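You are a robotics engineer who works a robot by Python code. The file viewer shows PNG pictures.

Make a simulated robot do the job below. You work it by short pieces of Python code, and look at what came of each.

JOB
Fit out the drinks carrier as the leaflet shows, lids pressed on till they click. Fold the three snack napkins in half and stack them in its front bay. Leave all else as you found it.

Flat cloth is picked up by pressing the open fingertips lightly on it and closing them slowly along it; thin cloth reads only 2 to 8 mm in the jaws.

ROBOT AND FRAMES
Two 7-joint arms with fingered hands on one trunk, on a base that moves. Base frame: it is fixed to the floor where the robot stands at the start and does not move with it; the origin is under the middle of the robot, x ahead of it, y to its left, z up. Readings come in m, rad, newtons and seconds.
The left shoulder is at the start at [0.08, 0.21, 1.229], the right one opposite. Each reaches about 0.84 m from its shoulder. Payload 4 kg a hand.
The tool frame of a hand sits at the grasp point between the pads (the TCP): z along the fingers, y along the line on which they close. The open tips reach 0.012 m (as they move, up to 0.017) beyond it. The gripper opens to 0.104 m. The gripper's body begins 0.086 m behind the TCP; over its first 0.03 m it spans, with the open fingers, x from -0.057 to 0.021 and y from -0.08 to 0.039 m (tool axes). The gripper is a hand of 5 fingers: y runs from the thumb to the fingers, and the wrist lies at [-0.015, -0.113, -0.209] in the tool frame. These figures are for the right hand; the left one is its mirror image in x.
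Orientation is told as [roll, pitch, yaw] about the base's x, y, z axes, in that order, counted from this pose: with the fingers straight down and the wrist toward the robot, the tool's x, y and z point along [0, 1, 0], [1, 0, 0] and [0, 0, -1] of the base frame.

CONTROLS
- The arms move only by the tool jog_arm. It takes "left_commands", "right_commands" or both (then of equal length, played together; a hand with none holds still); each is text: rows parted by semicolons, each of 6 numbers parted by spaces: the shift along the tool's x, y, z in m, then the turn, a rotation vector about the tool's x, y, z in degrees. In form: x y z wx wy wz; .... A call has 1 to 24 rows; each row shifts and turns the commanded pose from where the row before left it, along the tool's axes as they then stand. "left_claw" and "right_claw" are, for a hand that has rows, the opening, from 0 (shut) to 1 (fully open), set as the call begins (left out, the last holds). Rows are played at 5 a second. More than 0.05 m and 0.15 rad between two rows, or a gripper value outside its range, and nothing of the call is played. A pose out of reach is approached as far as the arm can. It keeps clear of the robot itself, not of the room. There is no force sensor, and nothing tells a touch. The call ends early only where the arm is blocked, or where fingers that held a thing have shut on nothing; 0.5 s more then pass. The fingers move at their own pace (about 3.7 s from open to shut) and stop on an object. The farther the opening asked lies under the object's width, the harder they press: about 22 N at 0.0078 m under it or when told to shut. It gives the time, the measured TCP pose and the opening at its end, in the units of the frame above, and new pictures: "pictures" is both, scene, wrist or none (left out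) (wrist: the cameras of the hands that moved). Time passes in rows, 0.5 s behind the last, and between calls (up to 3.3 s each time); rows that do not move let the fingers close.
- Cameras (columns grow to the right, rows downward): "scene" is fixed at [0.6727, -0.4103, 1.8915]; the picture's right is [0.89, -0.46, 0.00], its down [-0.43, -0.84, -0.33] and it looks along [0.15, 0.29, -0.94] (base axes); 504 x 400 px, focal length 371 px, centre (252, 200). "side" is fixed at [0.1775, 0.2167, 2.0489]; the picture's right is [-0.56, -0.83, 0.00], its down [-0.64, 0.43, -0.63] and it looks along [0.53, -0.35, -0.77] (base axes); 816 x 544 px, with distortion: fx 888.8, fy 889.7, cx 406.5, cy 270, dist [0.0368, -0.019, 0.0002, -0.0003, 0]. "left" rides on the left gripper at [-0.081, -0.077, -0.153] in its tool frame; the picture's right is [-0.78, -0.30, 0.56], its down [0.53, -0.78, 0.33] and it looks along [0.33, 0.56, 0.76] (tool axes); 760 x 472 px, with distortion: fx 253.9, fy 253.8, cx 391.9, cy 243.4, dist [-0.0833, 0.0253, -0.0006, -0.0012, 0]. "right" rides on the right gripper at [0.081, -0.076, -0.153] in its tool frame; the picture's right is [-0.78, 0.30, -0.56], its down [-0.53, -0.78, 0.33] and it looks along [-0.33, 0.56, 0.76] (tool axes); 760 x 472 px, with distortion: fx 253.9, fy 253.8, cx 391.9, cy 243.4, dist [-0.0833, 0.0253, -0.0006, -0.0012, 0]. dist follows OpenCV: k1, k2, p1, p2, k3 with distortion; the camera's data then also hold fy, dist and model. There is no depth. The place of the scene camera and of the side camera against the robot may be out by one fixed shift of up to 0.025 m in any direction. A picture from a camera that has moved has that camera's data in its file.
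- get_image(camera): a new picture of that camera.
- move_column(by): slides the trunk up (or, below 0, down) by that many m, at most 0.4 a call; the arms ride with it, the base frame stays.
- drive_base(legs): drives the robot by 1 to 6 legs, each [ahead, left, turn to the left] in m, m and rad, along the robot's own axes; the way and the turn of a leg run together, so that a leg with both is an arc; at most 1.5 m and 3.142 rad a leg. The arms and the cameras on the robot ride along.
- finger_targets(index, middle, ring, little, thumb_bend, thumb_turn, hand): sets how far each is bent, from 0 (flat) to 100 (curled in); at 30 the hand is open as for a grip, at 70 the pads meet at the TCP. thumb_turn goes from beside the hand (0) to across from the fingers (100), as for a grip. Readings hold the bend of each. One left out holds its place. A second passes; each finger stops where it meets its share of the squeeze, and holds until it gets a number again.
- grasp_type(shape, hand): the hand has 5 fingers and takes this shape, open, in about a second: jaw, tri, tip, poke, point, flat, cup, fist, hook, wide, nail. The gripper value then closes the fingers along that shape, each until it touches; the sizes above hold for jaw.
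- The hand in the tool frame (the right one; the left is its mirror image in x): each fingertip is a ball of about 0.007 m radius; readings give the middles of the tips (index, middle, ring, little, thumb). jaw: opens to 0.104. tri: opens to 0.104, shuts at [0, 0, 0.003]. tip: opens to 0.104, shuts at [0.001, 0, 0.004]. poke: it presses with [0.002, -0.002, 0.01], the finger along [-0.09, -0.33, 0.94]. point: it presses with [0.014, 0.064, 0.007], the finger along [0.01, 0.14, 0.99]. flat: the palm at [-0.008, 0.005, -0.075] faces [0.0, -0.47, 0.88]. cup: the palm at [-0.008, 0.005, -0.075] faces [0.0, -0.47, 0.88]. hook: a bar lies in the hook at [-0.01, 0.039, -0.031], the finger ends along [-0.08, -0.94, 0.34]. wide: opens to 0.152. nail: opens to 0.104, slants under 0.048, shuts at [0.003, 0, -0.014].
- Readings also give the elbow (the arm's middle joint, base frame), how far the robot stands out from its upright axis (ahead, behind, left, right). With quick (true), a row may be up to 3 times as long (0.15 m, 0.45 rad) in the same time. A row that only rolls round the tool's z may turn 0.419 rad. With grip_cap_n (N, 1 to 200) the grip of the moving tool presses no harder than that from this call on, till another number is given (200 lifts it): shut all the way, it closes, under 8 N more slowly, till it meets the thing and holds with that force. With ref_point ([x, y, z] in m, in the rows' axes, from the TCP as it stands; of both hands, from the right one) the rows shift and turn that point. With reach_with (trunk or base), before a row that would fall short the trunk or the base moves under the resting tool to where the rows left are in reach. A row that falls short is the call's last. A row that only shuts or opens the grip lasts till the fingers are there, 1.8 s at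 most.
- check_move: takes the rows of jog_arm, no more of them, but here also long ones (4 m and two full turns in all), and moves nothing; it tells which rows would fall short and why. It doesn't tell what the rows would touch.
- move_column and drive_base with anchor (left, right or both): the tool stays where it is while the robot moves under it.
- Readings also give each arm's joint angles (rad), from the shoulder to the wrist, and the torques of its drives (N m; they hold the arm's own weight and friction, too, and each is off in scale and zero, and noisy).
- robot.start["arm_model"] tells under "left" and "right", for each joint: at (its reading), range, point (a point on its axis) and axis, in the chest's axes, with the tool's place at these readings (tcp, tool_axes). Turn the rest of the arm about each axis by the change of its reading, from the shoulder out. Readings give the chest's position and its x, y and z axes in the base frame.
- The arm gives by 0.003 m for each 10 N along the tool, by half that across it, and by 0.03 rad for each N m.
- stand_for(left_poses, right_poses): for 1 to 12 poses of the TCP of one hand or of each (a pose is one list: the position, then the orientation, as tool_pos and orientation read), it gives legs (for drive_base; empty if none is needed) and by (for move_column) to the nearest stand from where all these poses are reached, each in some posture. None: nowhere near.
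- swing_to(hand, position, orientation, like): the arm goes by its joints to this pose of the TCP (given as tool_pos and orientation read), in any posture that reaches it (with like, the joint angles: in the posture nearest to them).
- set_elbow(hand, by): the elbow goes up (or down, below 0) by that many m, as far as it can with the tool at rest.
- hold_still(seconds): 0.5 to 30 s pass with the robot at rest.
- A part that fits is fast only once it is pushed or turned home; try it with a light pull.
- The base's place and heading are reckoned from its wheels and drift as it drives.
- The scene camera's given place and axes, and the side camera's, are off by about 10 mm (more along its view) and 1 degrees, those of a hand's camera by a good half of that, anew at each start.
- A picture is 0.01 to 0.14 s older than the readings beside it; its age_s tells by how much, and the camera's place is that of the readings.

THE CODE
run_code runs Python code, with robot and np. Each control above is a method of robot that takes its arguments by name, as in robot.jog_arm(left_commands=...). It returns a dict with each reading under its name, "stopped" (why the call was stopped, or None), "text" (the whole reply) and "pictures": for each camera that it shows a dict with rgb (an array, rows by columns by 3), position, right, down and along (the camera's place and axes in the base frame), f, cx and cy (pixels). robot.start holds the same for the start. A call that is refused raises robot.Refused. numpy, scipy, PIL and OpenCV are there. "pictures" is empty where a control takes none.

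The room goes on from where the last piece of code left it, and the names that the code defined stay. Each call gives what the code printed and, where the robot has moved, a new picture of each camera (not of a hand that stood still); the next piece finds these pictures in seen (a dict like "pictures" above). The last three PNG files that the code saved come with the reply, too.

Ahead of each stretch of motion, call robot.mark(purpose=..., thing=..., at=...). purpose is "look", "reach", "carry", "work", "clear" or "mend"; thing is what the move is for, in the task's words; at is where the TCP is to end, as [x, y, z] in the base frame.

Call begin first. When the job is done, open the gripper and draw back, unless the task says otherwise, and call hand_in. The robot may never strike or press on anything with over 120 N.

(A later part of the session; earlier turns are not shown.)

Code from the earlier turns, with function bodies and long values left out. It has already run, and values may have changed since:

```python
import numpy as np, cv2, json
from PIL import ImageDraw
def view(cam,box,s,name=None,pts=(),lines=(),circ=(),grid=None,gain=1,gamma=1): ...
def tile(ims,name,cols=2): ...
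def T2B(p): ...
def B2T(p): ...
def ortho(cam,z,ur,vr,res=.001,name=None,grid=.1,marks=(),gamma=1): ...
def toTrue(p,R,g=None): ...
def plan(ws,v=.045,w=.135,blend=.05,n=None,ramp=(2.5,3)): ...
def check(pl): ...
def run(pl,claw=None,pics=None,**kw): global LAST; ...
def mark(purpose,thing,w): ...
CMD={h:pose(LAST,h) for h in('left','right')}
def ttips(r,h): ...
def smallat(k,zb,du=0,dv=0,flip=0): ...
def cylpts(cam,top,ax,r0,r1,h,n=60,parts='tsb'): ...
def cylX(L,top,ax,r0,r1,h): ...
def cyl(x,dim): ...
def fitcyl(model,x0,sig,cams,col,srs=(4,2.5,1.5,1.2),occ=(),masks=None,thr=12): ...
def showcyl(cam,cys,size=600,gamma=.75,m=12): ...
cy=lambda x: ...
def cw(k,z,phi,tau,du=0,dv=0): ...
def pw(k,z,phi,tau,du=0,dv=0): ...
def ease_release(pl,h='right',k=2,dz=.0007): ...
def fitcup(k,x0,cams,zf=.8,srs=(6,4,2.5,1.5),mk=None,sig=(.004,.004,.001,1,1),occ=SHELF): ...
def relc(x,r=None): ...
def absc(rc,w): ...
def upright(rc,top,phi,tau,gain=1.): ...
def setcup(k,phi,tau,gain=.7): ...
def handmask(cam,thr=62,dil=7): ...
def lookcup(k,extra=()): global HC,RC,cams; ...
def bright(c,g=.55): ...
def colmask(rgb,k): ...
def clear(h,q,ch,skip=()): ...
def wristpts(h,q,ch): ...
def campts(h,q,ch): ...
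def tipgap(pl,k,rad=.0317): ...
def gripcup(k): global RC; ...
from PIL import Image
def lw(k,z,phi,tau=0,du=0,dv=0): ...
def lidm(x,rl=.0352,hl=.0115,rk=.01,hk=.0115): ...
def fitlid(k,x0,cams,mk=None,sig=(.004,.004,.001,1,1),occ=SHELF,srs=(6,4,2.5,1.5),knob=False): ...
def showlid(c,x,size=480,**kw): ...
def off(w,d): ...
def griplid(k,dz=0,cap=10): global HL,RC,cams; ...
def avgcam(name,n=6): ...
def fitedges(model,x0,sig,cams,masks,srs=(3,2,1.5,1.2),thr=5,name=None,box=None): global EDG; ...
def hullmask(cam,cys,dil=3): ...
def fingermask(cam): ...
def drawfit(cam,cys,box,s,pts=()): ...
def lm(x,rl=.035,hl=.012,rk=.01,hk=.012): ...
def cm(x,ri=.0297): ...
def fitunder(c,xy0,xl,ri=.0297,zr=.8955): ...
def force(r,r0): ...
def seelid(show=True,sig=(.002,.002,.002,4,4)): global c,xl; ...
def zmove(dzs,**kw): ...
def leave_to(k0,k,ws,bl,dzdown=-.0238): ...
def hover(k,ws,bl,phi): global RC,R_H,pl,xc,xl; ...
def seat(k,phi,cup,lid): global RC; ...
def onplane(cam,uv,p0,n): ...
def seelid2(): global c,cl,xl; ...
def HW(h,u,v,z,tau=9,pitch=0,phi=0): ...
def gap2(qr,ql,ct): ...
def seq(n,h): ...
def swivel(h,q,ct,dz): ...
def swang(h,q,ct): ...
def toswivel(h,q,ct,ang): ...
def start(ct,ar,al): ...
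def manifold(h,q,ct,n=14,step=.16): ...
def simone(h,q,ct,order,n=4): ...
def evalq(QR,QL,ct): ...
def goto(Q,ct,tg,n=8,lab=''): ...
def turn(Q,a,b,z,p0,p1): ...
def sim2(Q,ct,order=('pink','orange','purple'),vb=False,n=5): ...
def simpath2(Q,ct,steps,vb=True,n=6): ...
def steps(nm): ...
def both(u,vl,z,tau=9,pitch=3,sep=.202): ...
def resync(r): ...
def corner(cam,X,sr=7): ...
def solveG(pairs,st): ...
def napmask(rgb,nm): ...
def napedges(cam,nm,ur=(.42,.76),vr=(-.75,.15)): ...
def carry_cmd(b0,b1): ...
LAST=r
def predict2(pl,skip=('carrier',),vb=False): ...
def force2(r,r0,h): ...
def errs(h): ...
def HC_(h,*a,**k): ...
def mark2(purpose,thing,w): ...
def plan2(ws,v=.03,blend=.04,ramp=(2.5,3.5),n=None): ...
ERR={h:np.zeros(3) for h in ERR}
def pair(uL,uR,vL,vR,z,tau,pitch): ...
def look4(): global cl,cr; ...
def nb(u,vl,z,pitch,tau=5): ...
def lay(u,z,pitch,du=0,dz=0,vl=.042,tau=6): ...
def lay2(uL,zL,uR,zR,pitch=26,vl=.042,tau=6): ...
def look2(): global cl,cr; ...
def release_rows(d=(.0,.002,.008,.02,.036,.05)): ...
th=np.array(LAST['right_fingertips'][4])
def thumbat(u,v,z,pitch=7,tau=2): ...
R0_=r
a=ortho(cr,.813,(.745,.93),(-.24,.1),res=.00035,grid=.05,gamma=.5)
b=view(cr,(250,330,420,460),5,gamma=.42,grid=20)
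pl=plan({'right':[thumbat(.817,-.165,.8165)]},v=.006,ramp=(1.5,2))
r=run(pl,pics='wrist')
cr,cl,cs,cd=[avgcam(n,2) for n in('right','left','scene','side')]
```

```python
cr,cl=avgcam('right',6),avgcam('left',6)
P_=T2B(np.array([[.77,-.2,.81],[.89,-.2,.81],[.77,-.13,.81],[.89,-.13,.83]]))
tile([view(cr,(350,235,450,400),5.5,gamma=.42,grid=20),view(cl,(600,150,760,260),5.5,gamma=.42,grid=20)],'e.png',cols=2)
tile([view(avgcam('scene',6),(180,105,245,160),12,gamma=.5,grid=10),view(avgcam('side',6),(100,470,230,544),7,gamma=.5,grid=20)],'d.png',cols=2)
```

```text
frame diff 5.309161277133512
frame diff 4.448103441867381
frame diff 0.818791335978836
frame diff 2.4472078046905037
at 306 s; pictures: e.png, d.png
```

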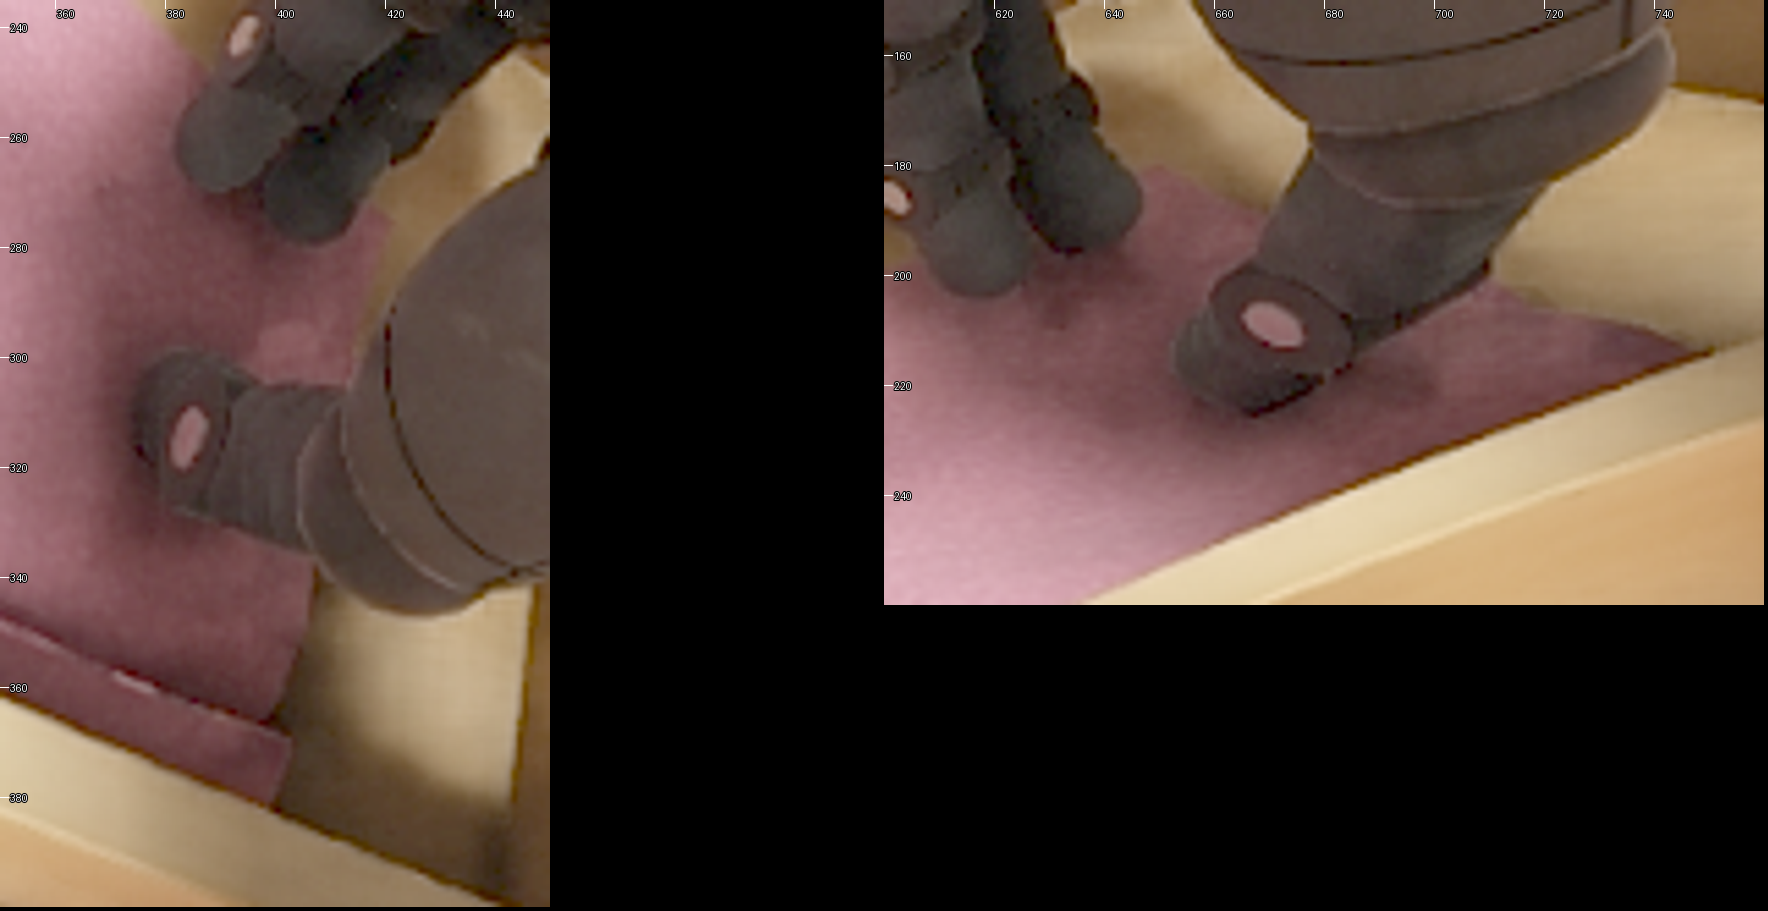

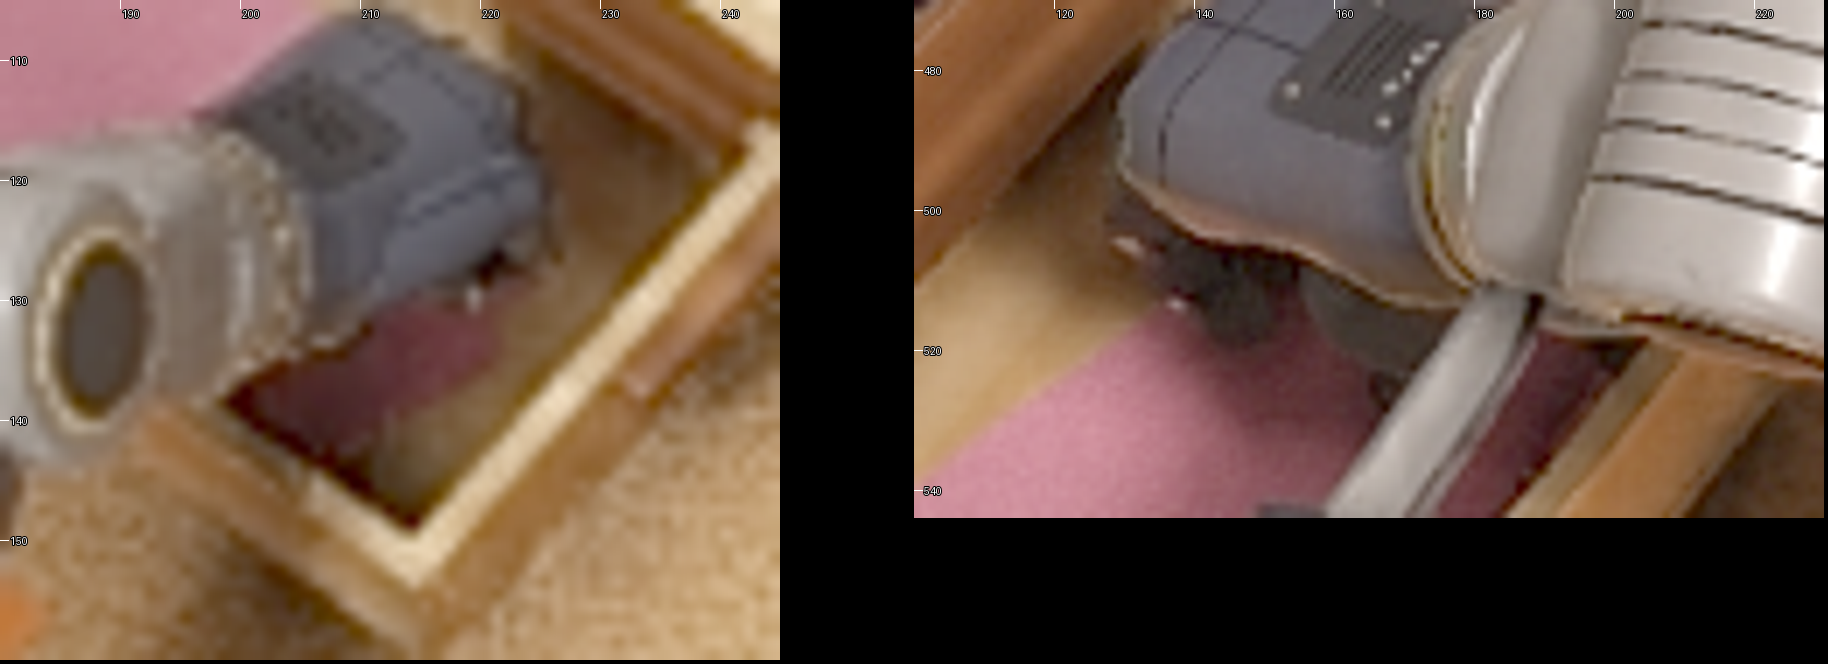

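```python
import inspect
look2()
```

```text
frame diff 13.479884032114184
frame diff 3.657455211121023
at 306 s; pictures: e.png
```

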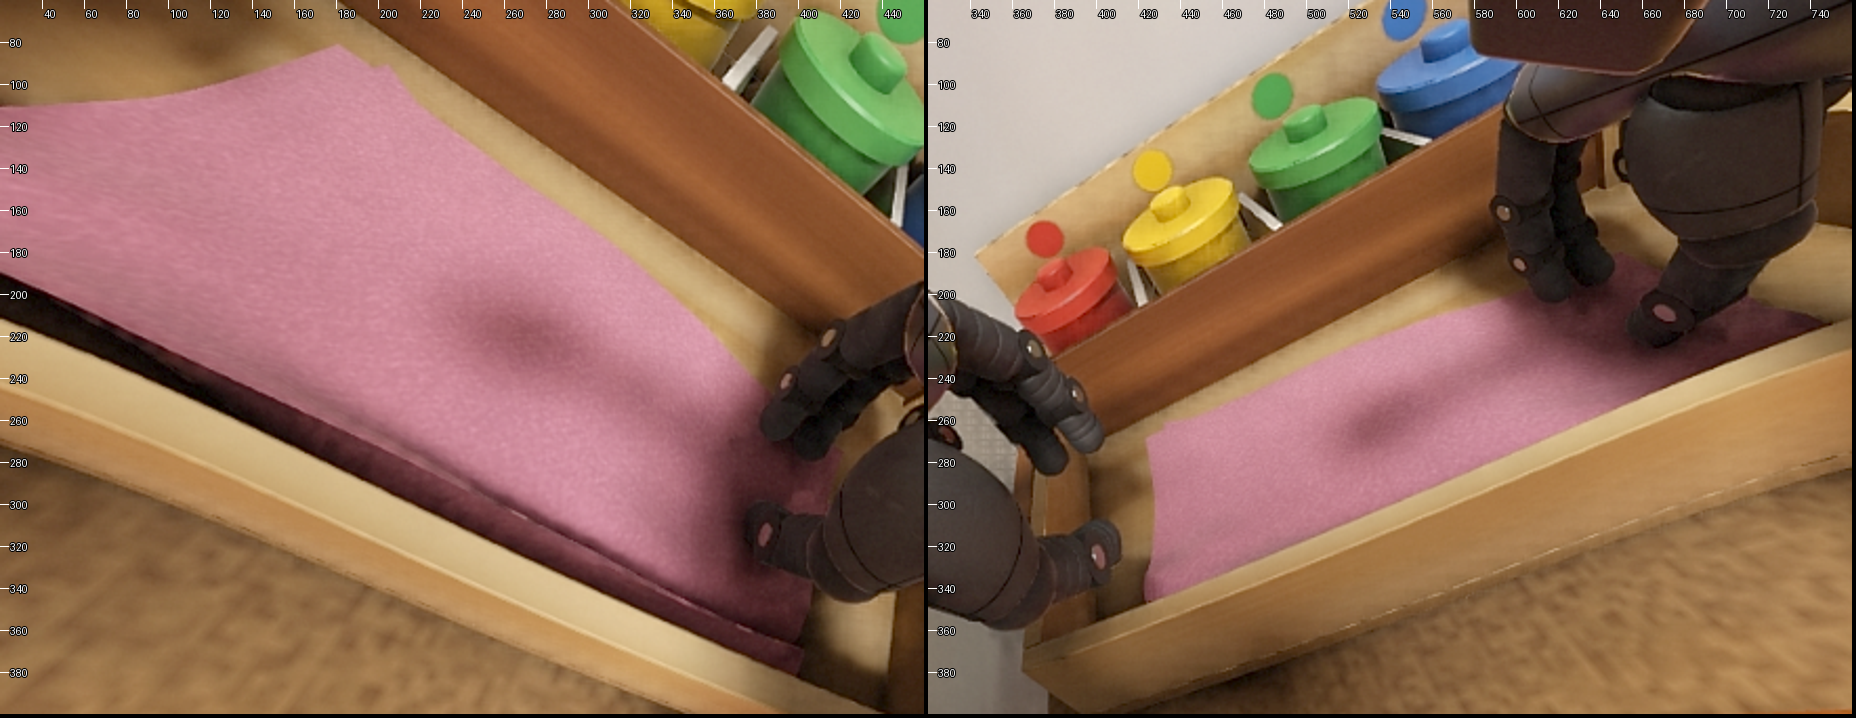

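```python
cs,cd=avgcam('scene',4),avgcam('side',4)
a=ortho(cs,.812,(.72,.98),(-.28,.12),res=.0005,grid=.05,gamma=.7)
b=ortho(cd,.812,(.72,.98),(-.28,.12),res=.0005,grid=.05,gamma=.7)
c=ortho(cr,.812,(.72,.98),(-.28,.12),res=.0005,grid=.05,gamma=.6)
d=ortho(cl,.812,(.72,.98),(-.28,.12),res=.0005,grid=.05,gamma=.6)
tile([a,b,c,d],'a.png',cols=2)
tile([Image.fromarray(cs.rgb).resize((1008,800)),Image.fromarray(cd.rgb)],'b.png',cols=2)
```

```text
frame diff 0.8240608465608465
frame diff 2.4453335255670896
at 306 s; pictures: a.png
```

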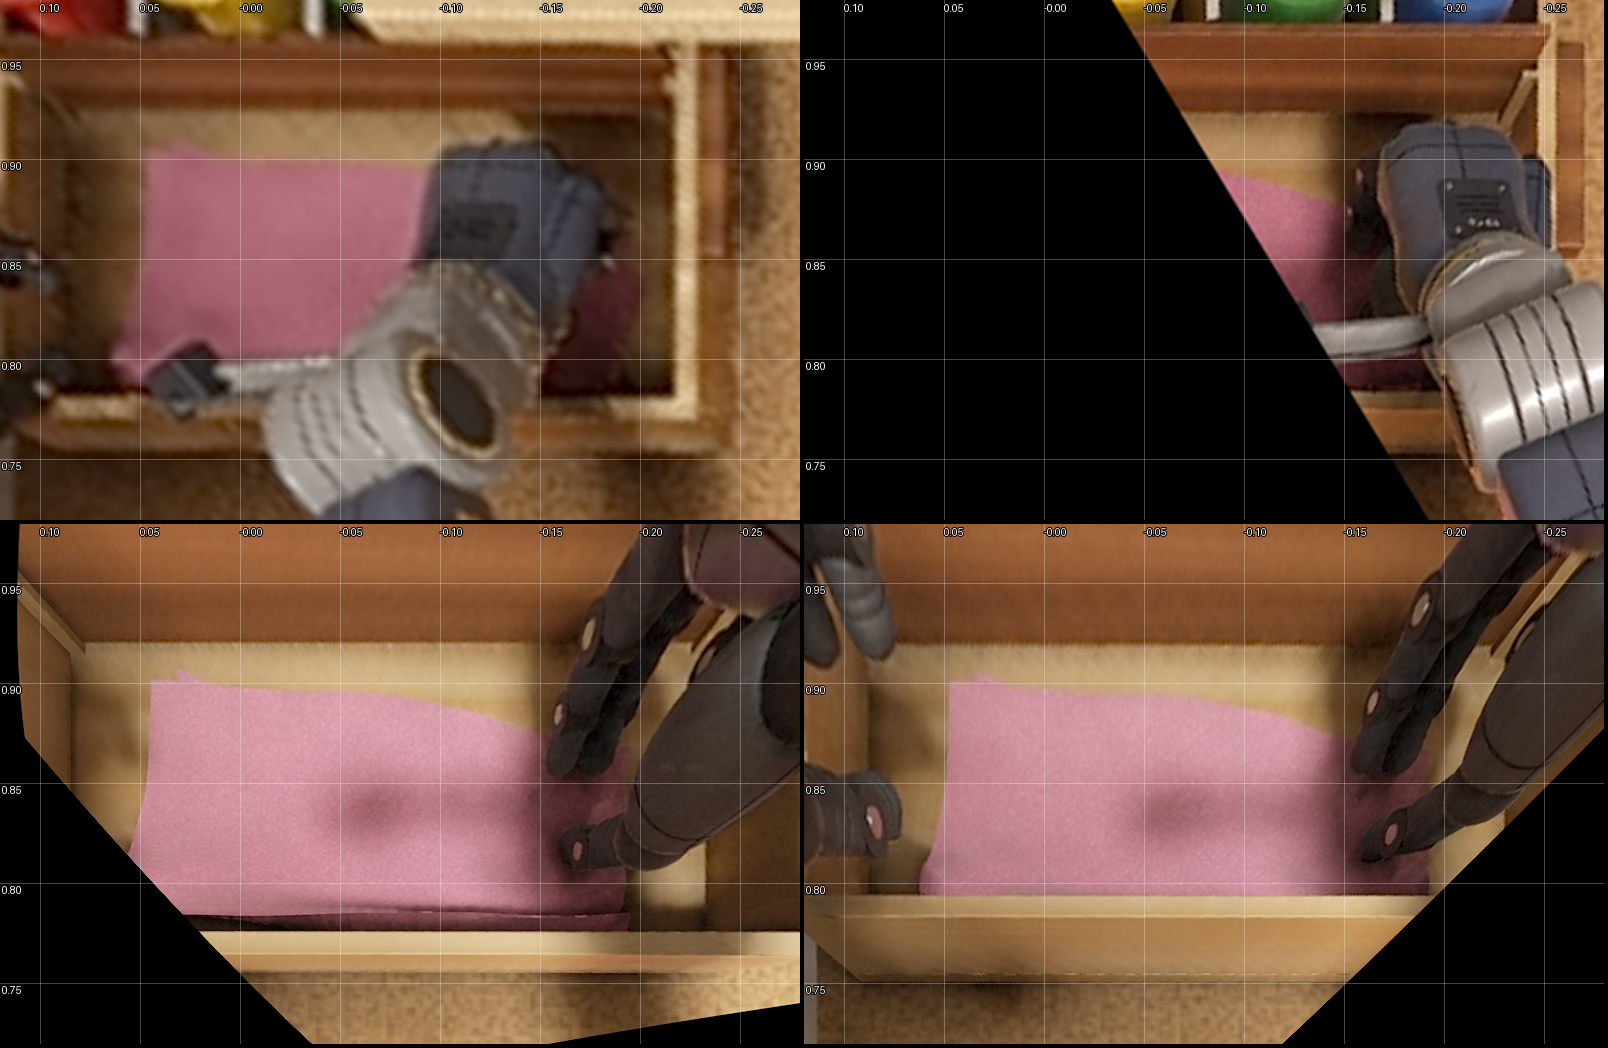

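```python
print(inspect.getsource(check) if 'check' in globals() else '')
z0=B2T(toTrue(*CMD['right'])[0]+toTrue(*CMD['right'])[1]@th-ERR['right']); print('thumb cmd',z0)
ws=[thumbat(.843,-.165,z0[2],13),thumbat(.866,-.165,z0[2],19)]
pl=plan({'right':ws},v=.016,blend=.01,ramp=(1.5,1.5)); predict2(pl)
print([np.round(B2T(toTrue(*p)[0]+toTrue(*p)[1]@th),4) for p in pl['right']])
```

```text
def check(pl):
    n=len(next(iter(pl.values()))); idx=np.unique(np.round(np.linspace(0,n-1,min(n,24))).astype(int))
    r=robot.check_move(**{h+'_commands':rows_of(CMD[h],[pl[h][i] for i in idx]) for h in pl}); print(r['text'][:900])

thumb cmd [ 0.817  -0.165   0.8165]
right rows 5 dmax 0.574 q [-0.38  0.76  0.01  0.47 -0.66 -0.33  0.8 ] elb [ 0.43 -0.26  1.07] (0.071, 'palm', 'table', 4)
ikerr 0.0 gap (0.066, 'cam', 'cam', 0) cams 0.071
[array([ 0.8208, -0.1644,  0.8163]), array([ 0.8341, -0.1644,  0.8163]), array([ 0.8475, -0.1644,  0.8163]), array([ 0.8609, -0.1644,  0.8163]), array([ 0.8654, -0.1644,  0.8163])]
at 306 s; pictures: none, as the robot has not moved
```

```python
up=thumbat(.845,-.165,.862,14)
mark('mend','pink napkin',up)
r0=LAST
r=run(pl); print(force2(r,r0,'right'))
pl=plan({'right':[thumbat(.865,-.165,.828,19),up]},v=.025,blend=.01,ramp=(1.5,2)); r=run(pl)
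look2()
cs=avgcam('scene',2)
a=ortho(cs,.812,(.72,.98),(-.28,.12),res=.0005,grid=.05,gamma=.7)
c=ortho(cr,.812,(.72,.98),(-.28,.12),res=.0005,grid=.05,gamma=.6)
d=ortho(cl,.812,(.72,.98),(-.28,.12),res=.0005,grid=.05,gamma=.6)
tile([a,c,d],'a.png',cols=2)
```

```text
right t 307.3 uvz [ 0.8837 -0.1645  0.8266] err mm [0.4 0.2 1.2] deg [ 0.   -0.03  0.04] grip 0.0222 q [-0.38  0.74  0.02  0.5  -0.64 -0.34  0.78] elb [ 0.43 -0.26  1.06] chest z 1.2988
[ 3.1 -0.3 -0.6]
right t 308.6 uvz [ 0.864  -0.1654  0.8697] err mm [ 0.9 -0.7  0.4] deg [-0.33 -0.1   0.28] grip 0.0231 q [-0.37  0.68 -0.01  0.8  -0.32 -0.63  0.46] elb [ 0.41 -0.26  1.05] chest z 1.2988
frame diff 5.262503716919417
frame diff 1.5568623624739815
frame diff 0.8190178571428571
at 309 s; pictures: scene, right, side, e.png, a.png
```

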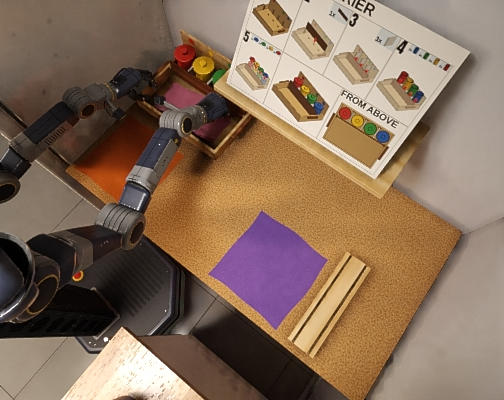

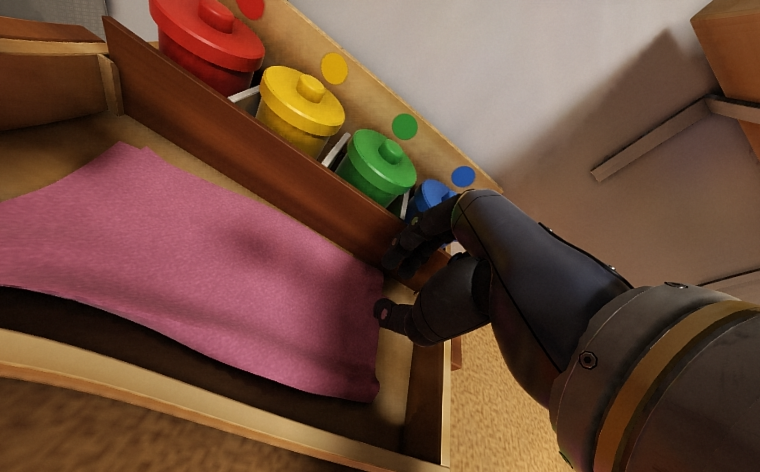

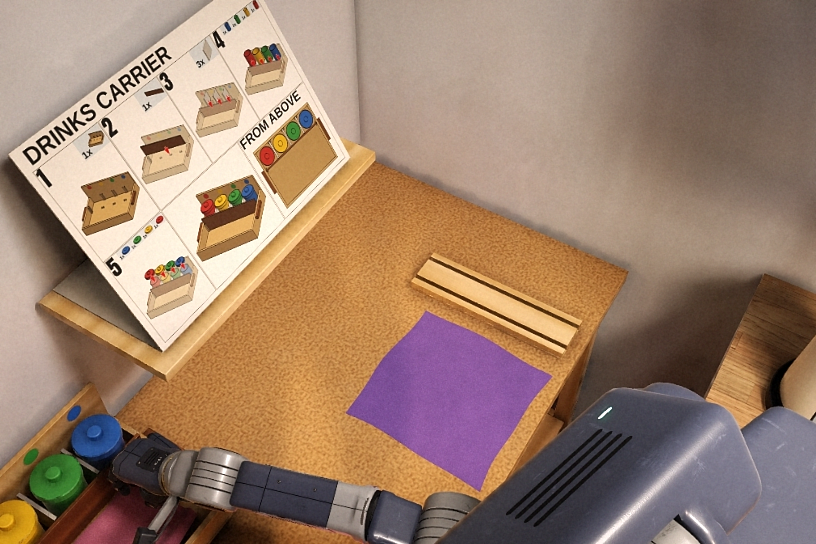

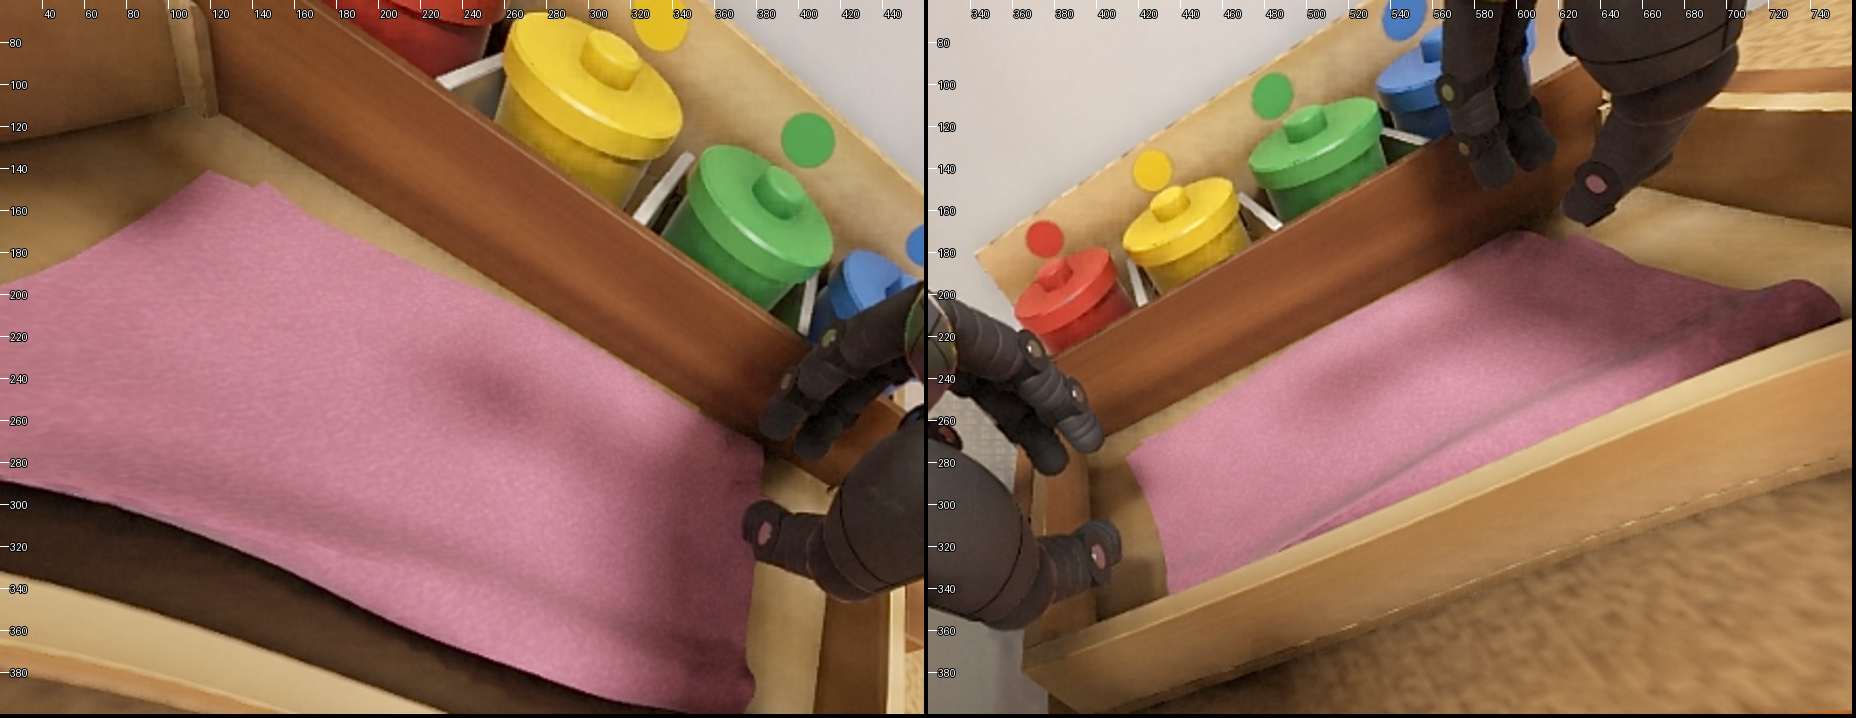

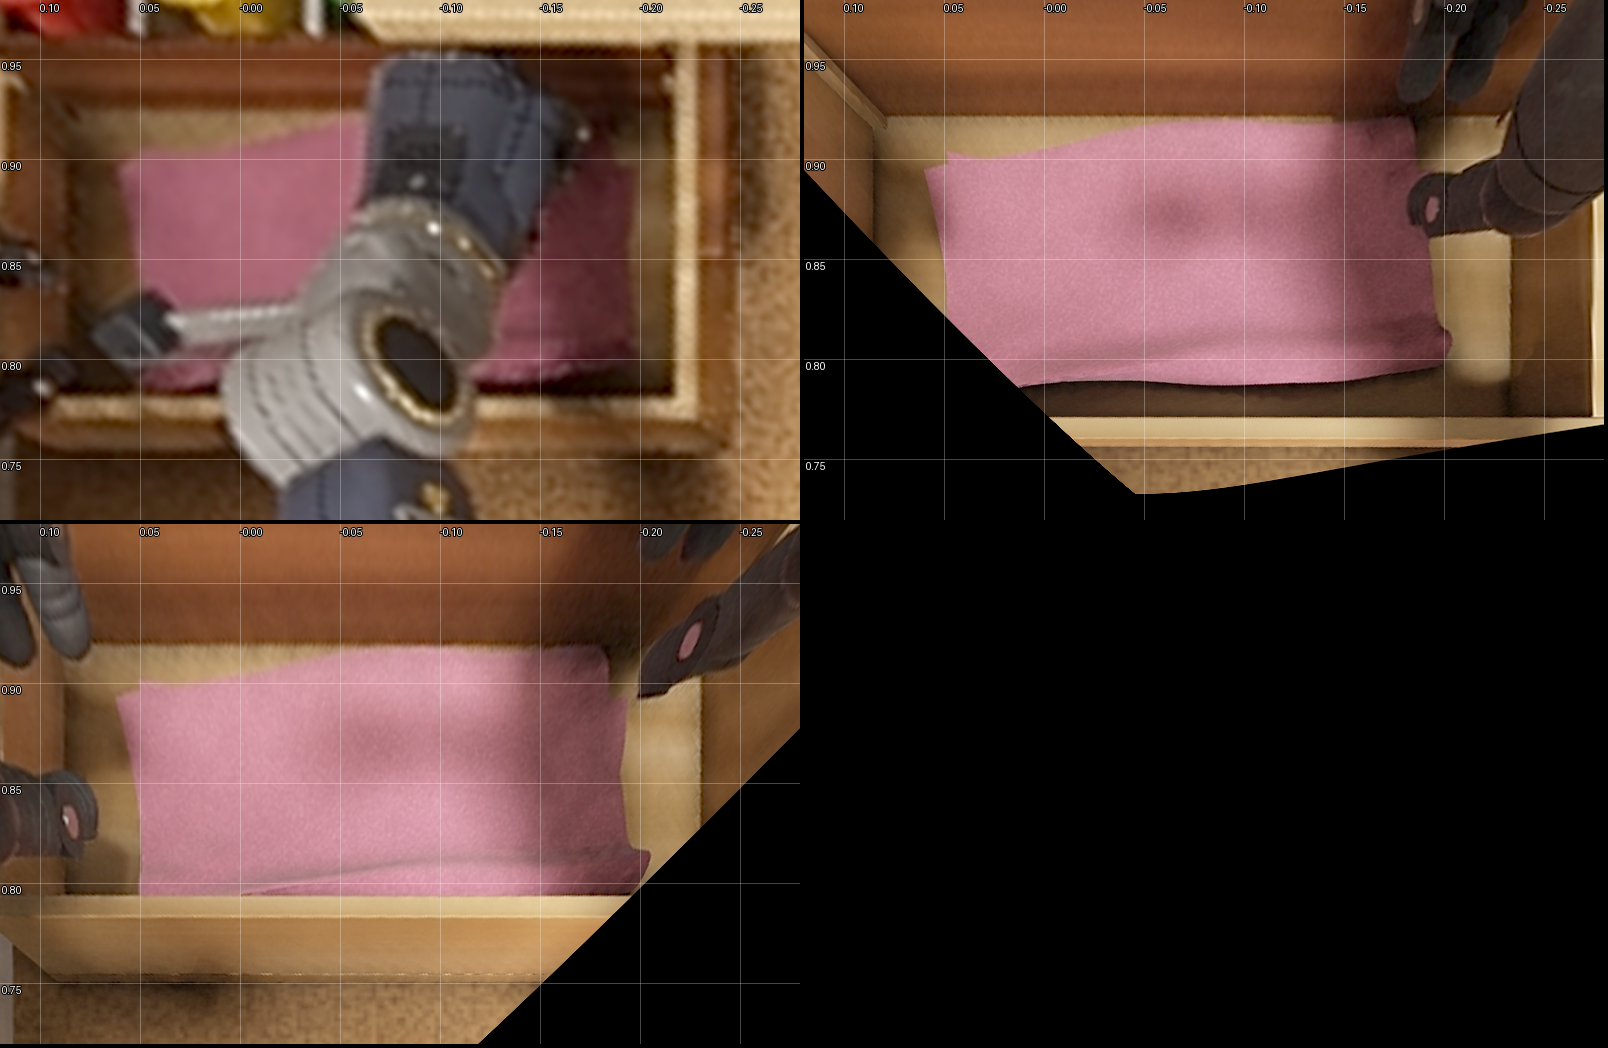

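```python
cl=avgcam('left',6); cr=avgcam('right',8)
def planev(cam,v,ur,zr,res=.0002,gamma=.5):
    us=np.arange(ur[0],ur[1],res); zs=np.arange(zr[1],zr[0],-res); ZZ,UU=np.meshgrid(zs,us,indexing='ij')
    X=T2B(np.stack([UU.ravel(),np.full(UU.size,v),ZZ.ravel()],1)); q=cam.proj(X)-.5
    im=cv2.remap(cam.rgb,q[:,0].reshape(UU.shape).astype('f4'),q[:,1].reshape(UU.shape).astype('f4'),cv2.INTER_CUBIC)
    im=Image.fromarray(((im/255.)**gamma*255).astype('u1')); d=ImageDraw.Draw(im,'RGBA')
    for u in np.arange(np.ceil(ur[0]/.02)*.02,ur[1],.02): x=(u-ur[0])/res; d.line([x,0,x,im.height],fill=(255,255,255,60)); d.text((x+2,2),f'{u:.2f}',fill=(255,255,255),stroke_width=1,stroke_fill=(0,0,0))
    for z in np.arange(np.ceil(zr[0]/.01)*.01,zr[1],.01): y=(zr[1]-z)/res; d.line([0,y,im.width,y],fill=(255,255,255,60)); d.text((2,y),f'{z:.2f}',fill=(255,255,255),stroke_width=1,stroke_fill=(0,0,0))
    return im
tile([planev(cl,-.19,(.76,.94),(.79,.85)),planev(cr,-.19,(.76,.94),(.79,.85)),planev(cr,.05,(.76,.94),(.79,.85)),view(cr,(300,230,440,420),3,gamma=.5),view(cl,(580,150,760,260),5,gamma=.5)],'a.png',cols=2)
```

```text
frame diff 4.100241599762117
frame diff 1.4816709411239963
at 309 s; pictures: a.png
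```

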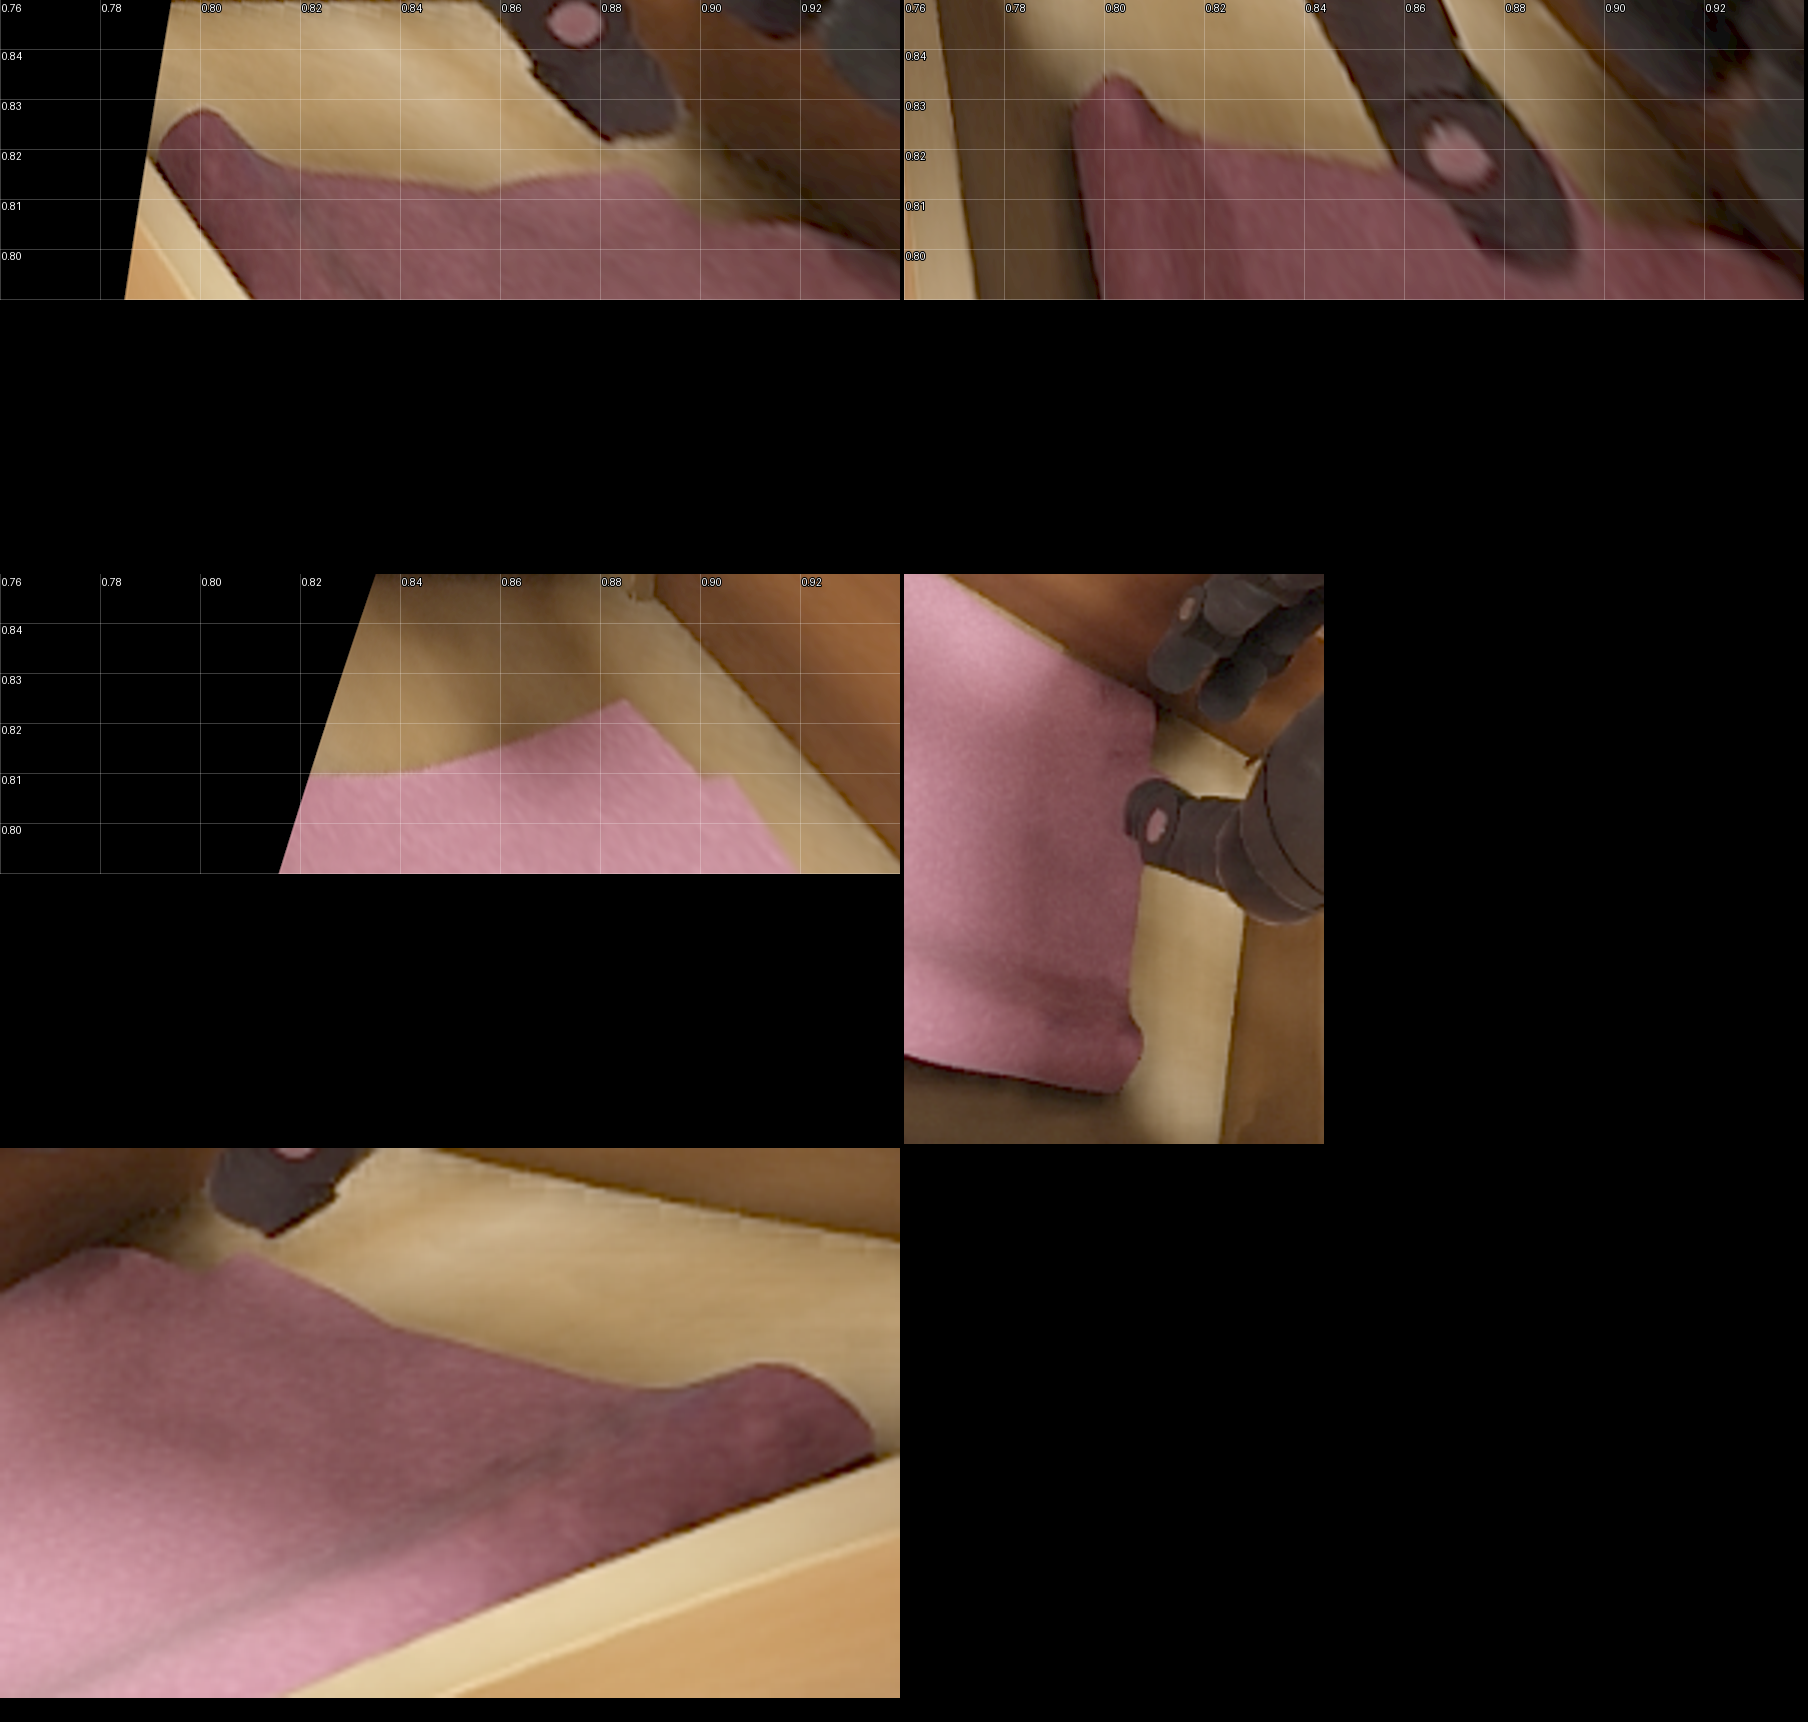

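```python
print([np.round(B2T(x),4) for x in ttips(LAST,'right')])
tile([planev(cl,-.165,(.76,.94),(.84,.97),res=.0002,gamma=.5),planev(cr,-.165,(.76,.94),(.84,.97),res=.0002,gamma=.5)],'a.png',cols=2)
Image.fromarray(((cl.rgb/255.)**.6*255).astype('u1')).resize((1520,944)).save('b.png')
```

```text
[array([ 0.8818, -0.1573,  0.8716]), array([ 0.8838, -0.1739,  0.8705]), array([ 0.8431, -0.1928,  0.9201]), array([ 0.8413, -0.2046,  0.9259]), array([ 0.8463, -0.1659,  0.8615])]
at 309 s; pictures: a.png, b.png
```

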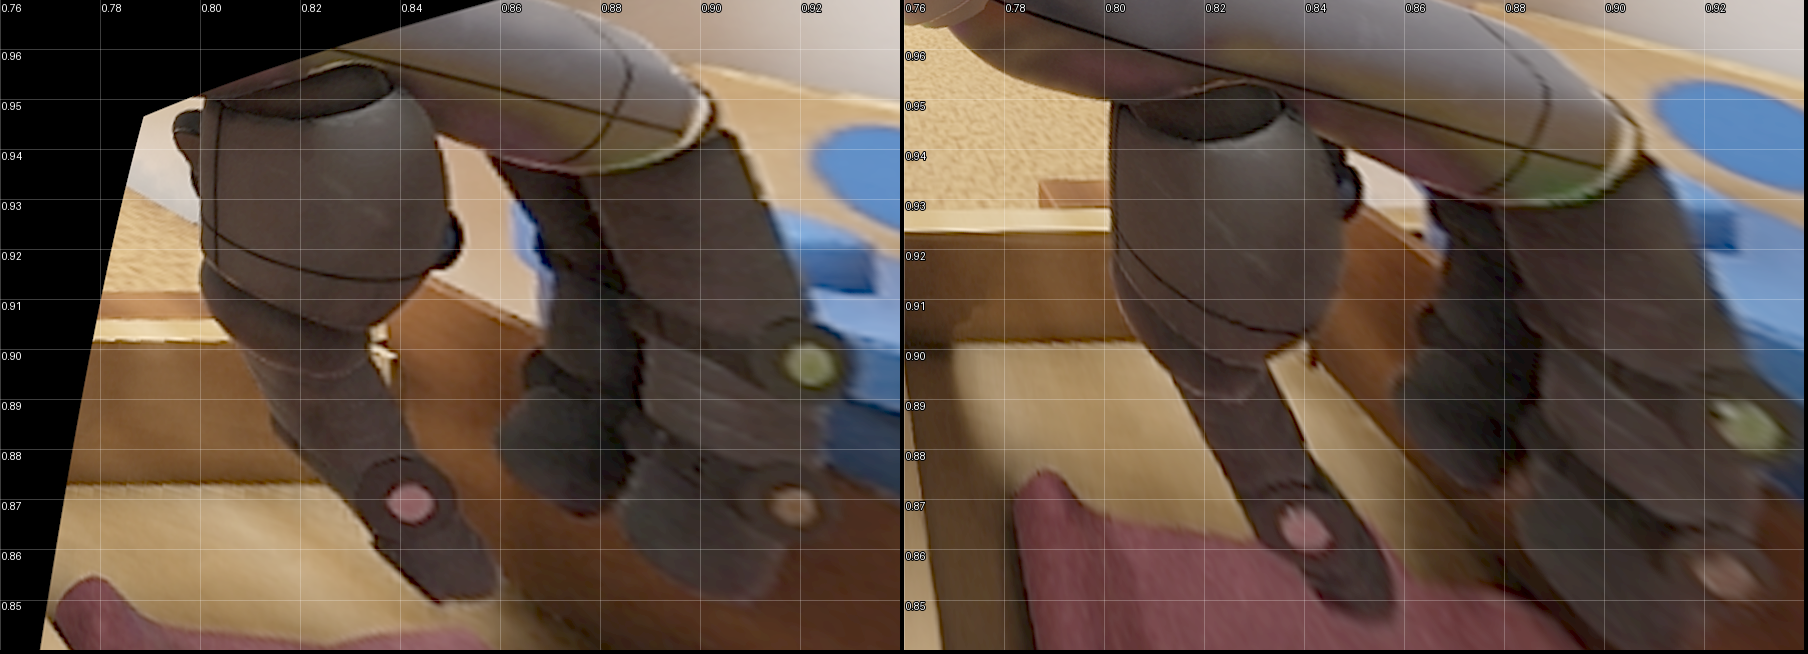

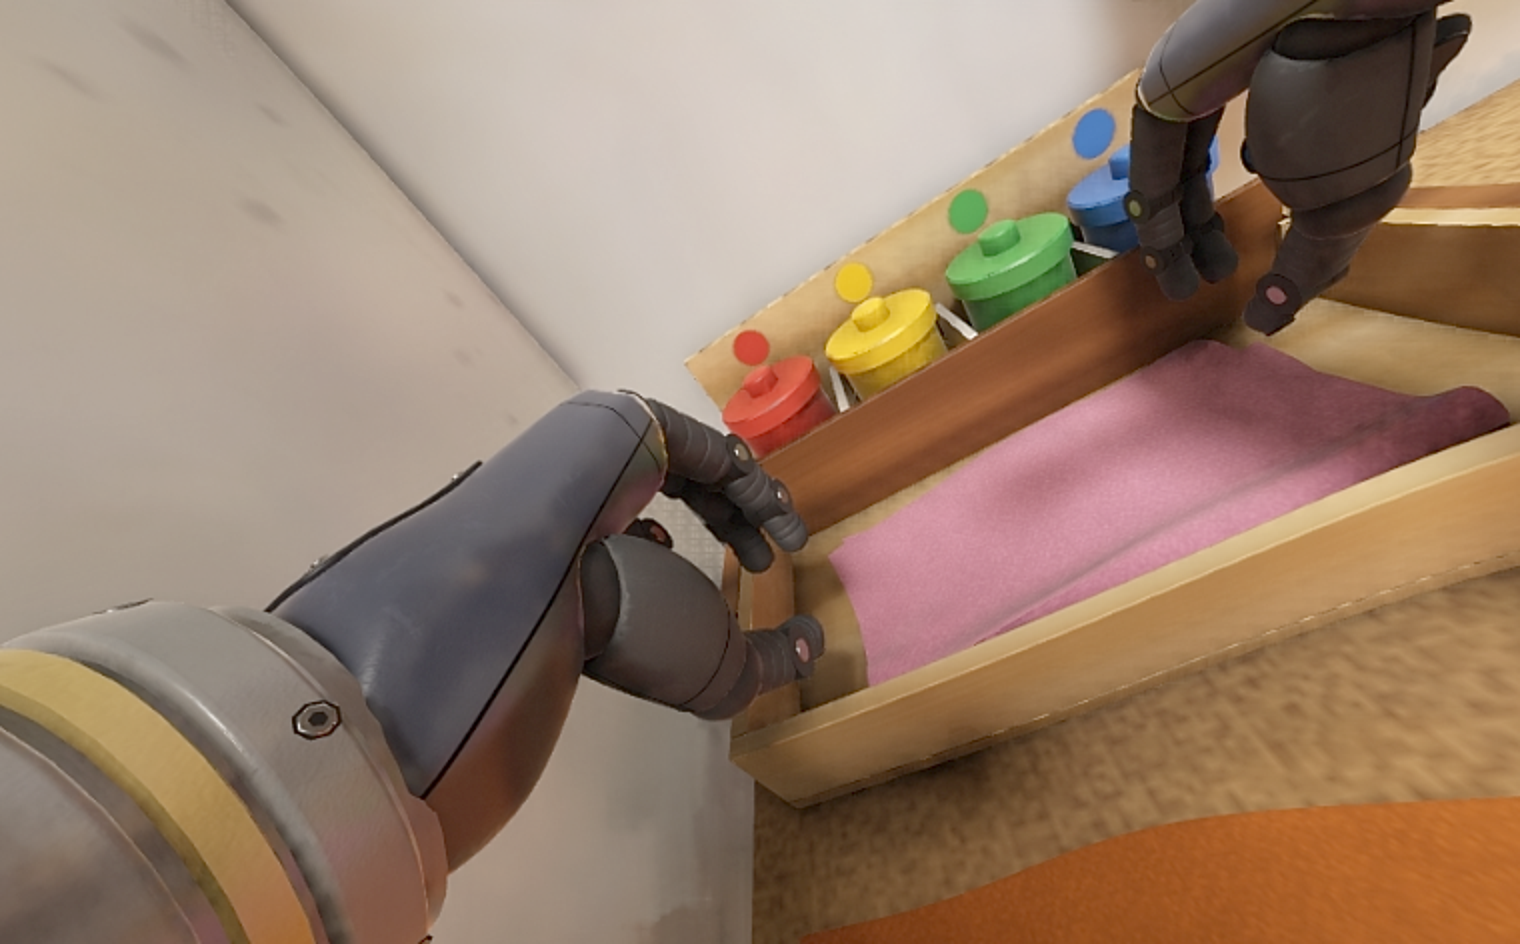

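```python
ws=[thumbat(.838,-.163,.8235,10),thumbat(.826,-.163,.8222,7),thumbat(.7965,-.163,.8222,0)]
pl=plan({'right':ws},v=.016,blend=.012,ramp=(1.5,1.5)); predict2(pl)
print([np.round(B2T(toTrue(*p)[0]+toTrue(*p)[1]@th),4) for p in pl['right']])
mark('mend','pink napkin',ws[-1])
r0=LAST; r=run(pl); print(force2(r,r0,'right')); print([np.round(B2T(x),4) for x in ttips(LAST,'right')])
cl=avgcam('left',3); cr=avgcam('right',3)
c=ortho(cr,.812,(.72,.98),(-.28,.12),res=.0005,grid=.05,gamma=.6)
d=ortho(cl,.812,(.72,.98),(-.28,.12),res=.0005,grid=.05,gamma=.6)
tile([c,d,planev(cl,-.19,(.76,.94),(.79,.87)),planev(cr,-.19,(.76,.94),(.79,.87))],'a.png',cols=2)
```

```text
right rows 7 dmax 0.556 q [-0.38  0.69  0.01  0.74 -0.19 -0.81  0.36] elb [ 0.41 -0.26  1.05] (0.083, 'palm', 'table', 3)
ikerr 0.0 gap (0.059, 'cam', 'cam', 6) cams 0.062
[array([ 0.8436, -0.1642,  0.8573]), array([ 0.8412, -0.1635,  0.844 ]), array([ 0.8385, -0.1628,  0.8306]), array([ 0.8291, -0.1624,  0.8224]), array([ 0.8148, -0.1624,  0.822 ]), array([ 0.8006, -0.1624,  0.822 ]), array([ 0.7959, -0.1624,  0.822 ])]
right t 310.2 uvz [ 0.8172 -0.1629  0.8247] err mm [ 1.4 -0.3 -0.1] deg [-0.28 -0.4  -0.14] grip 0.0231 q [-0.38  0.68  0.    0.76 -0.2  -0.81  0.37] elb [ 0.41 -0.26  1.05] chest z 1.2988
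[ 3.1  0.3 -2. ]
[array([ 0.8349, -0.1547,  0.8224]), array([ 0.8366, -0.1713,  0.8208]), array([ 0.8089, -0.1903,  0.8785]), array([ 0.8085, -0.2021,  0.8847]), array([ 0.7981, -0.1633,  0.821 ])]
frame diff 8.886098721379721
frame diff 2.7163563038953313
at 310 s; pictures: scene, right, side, a.png
```

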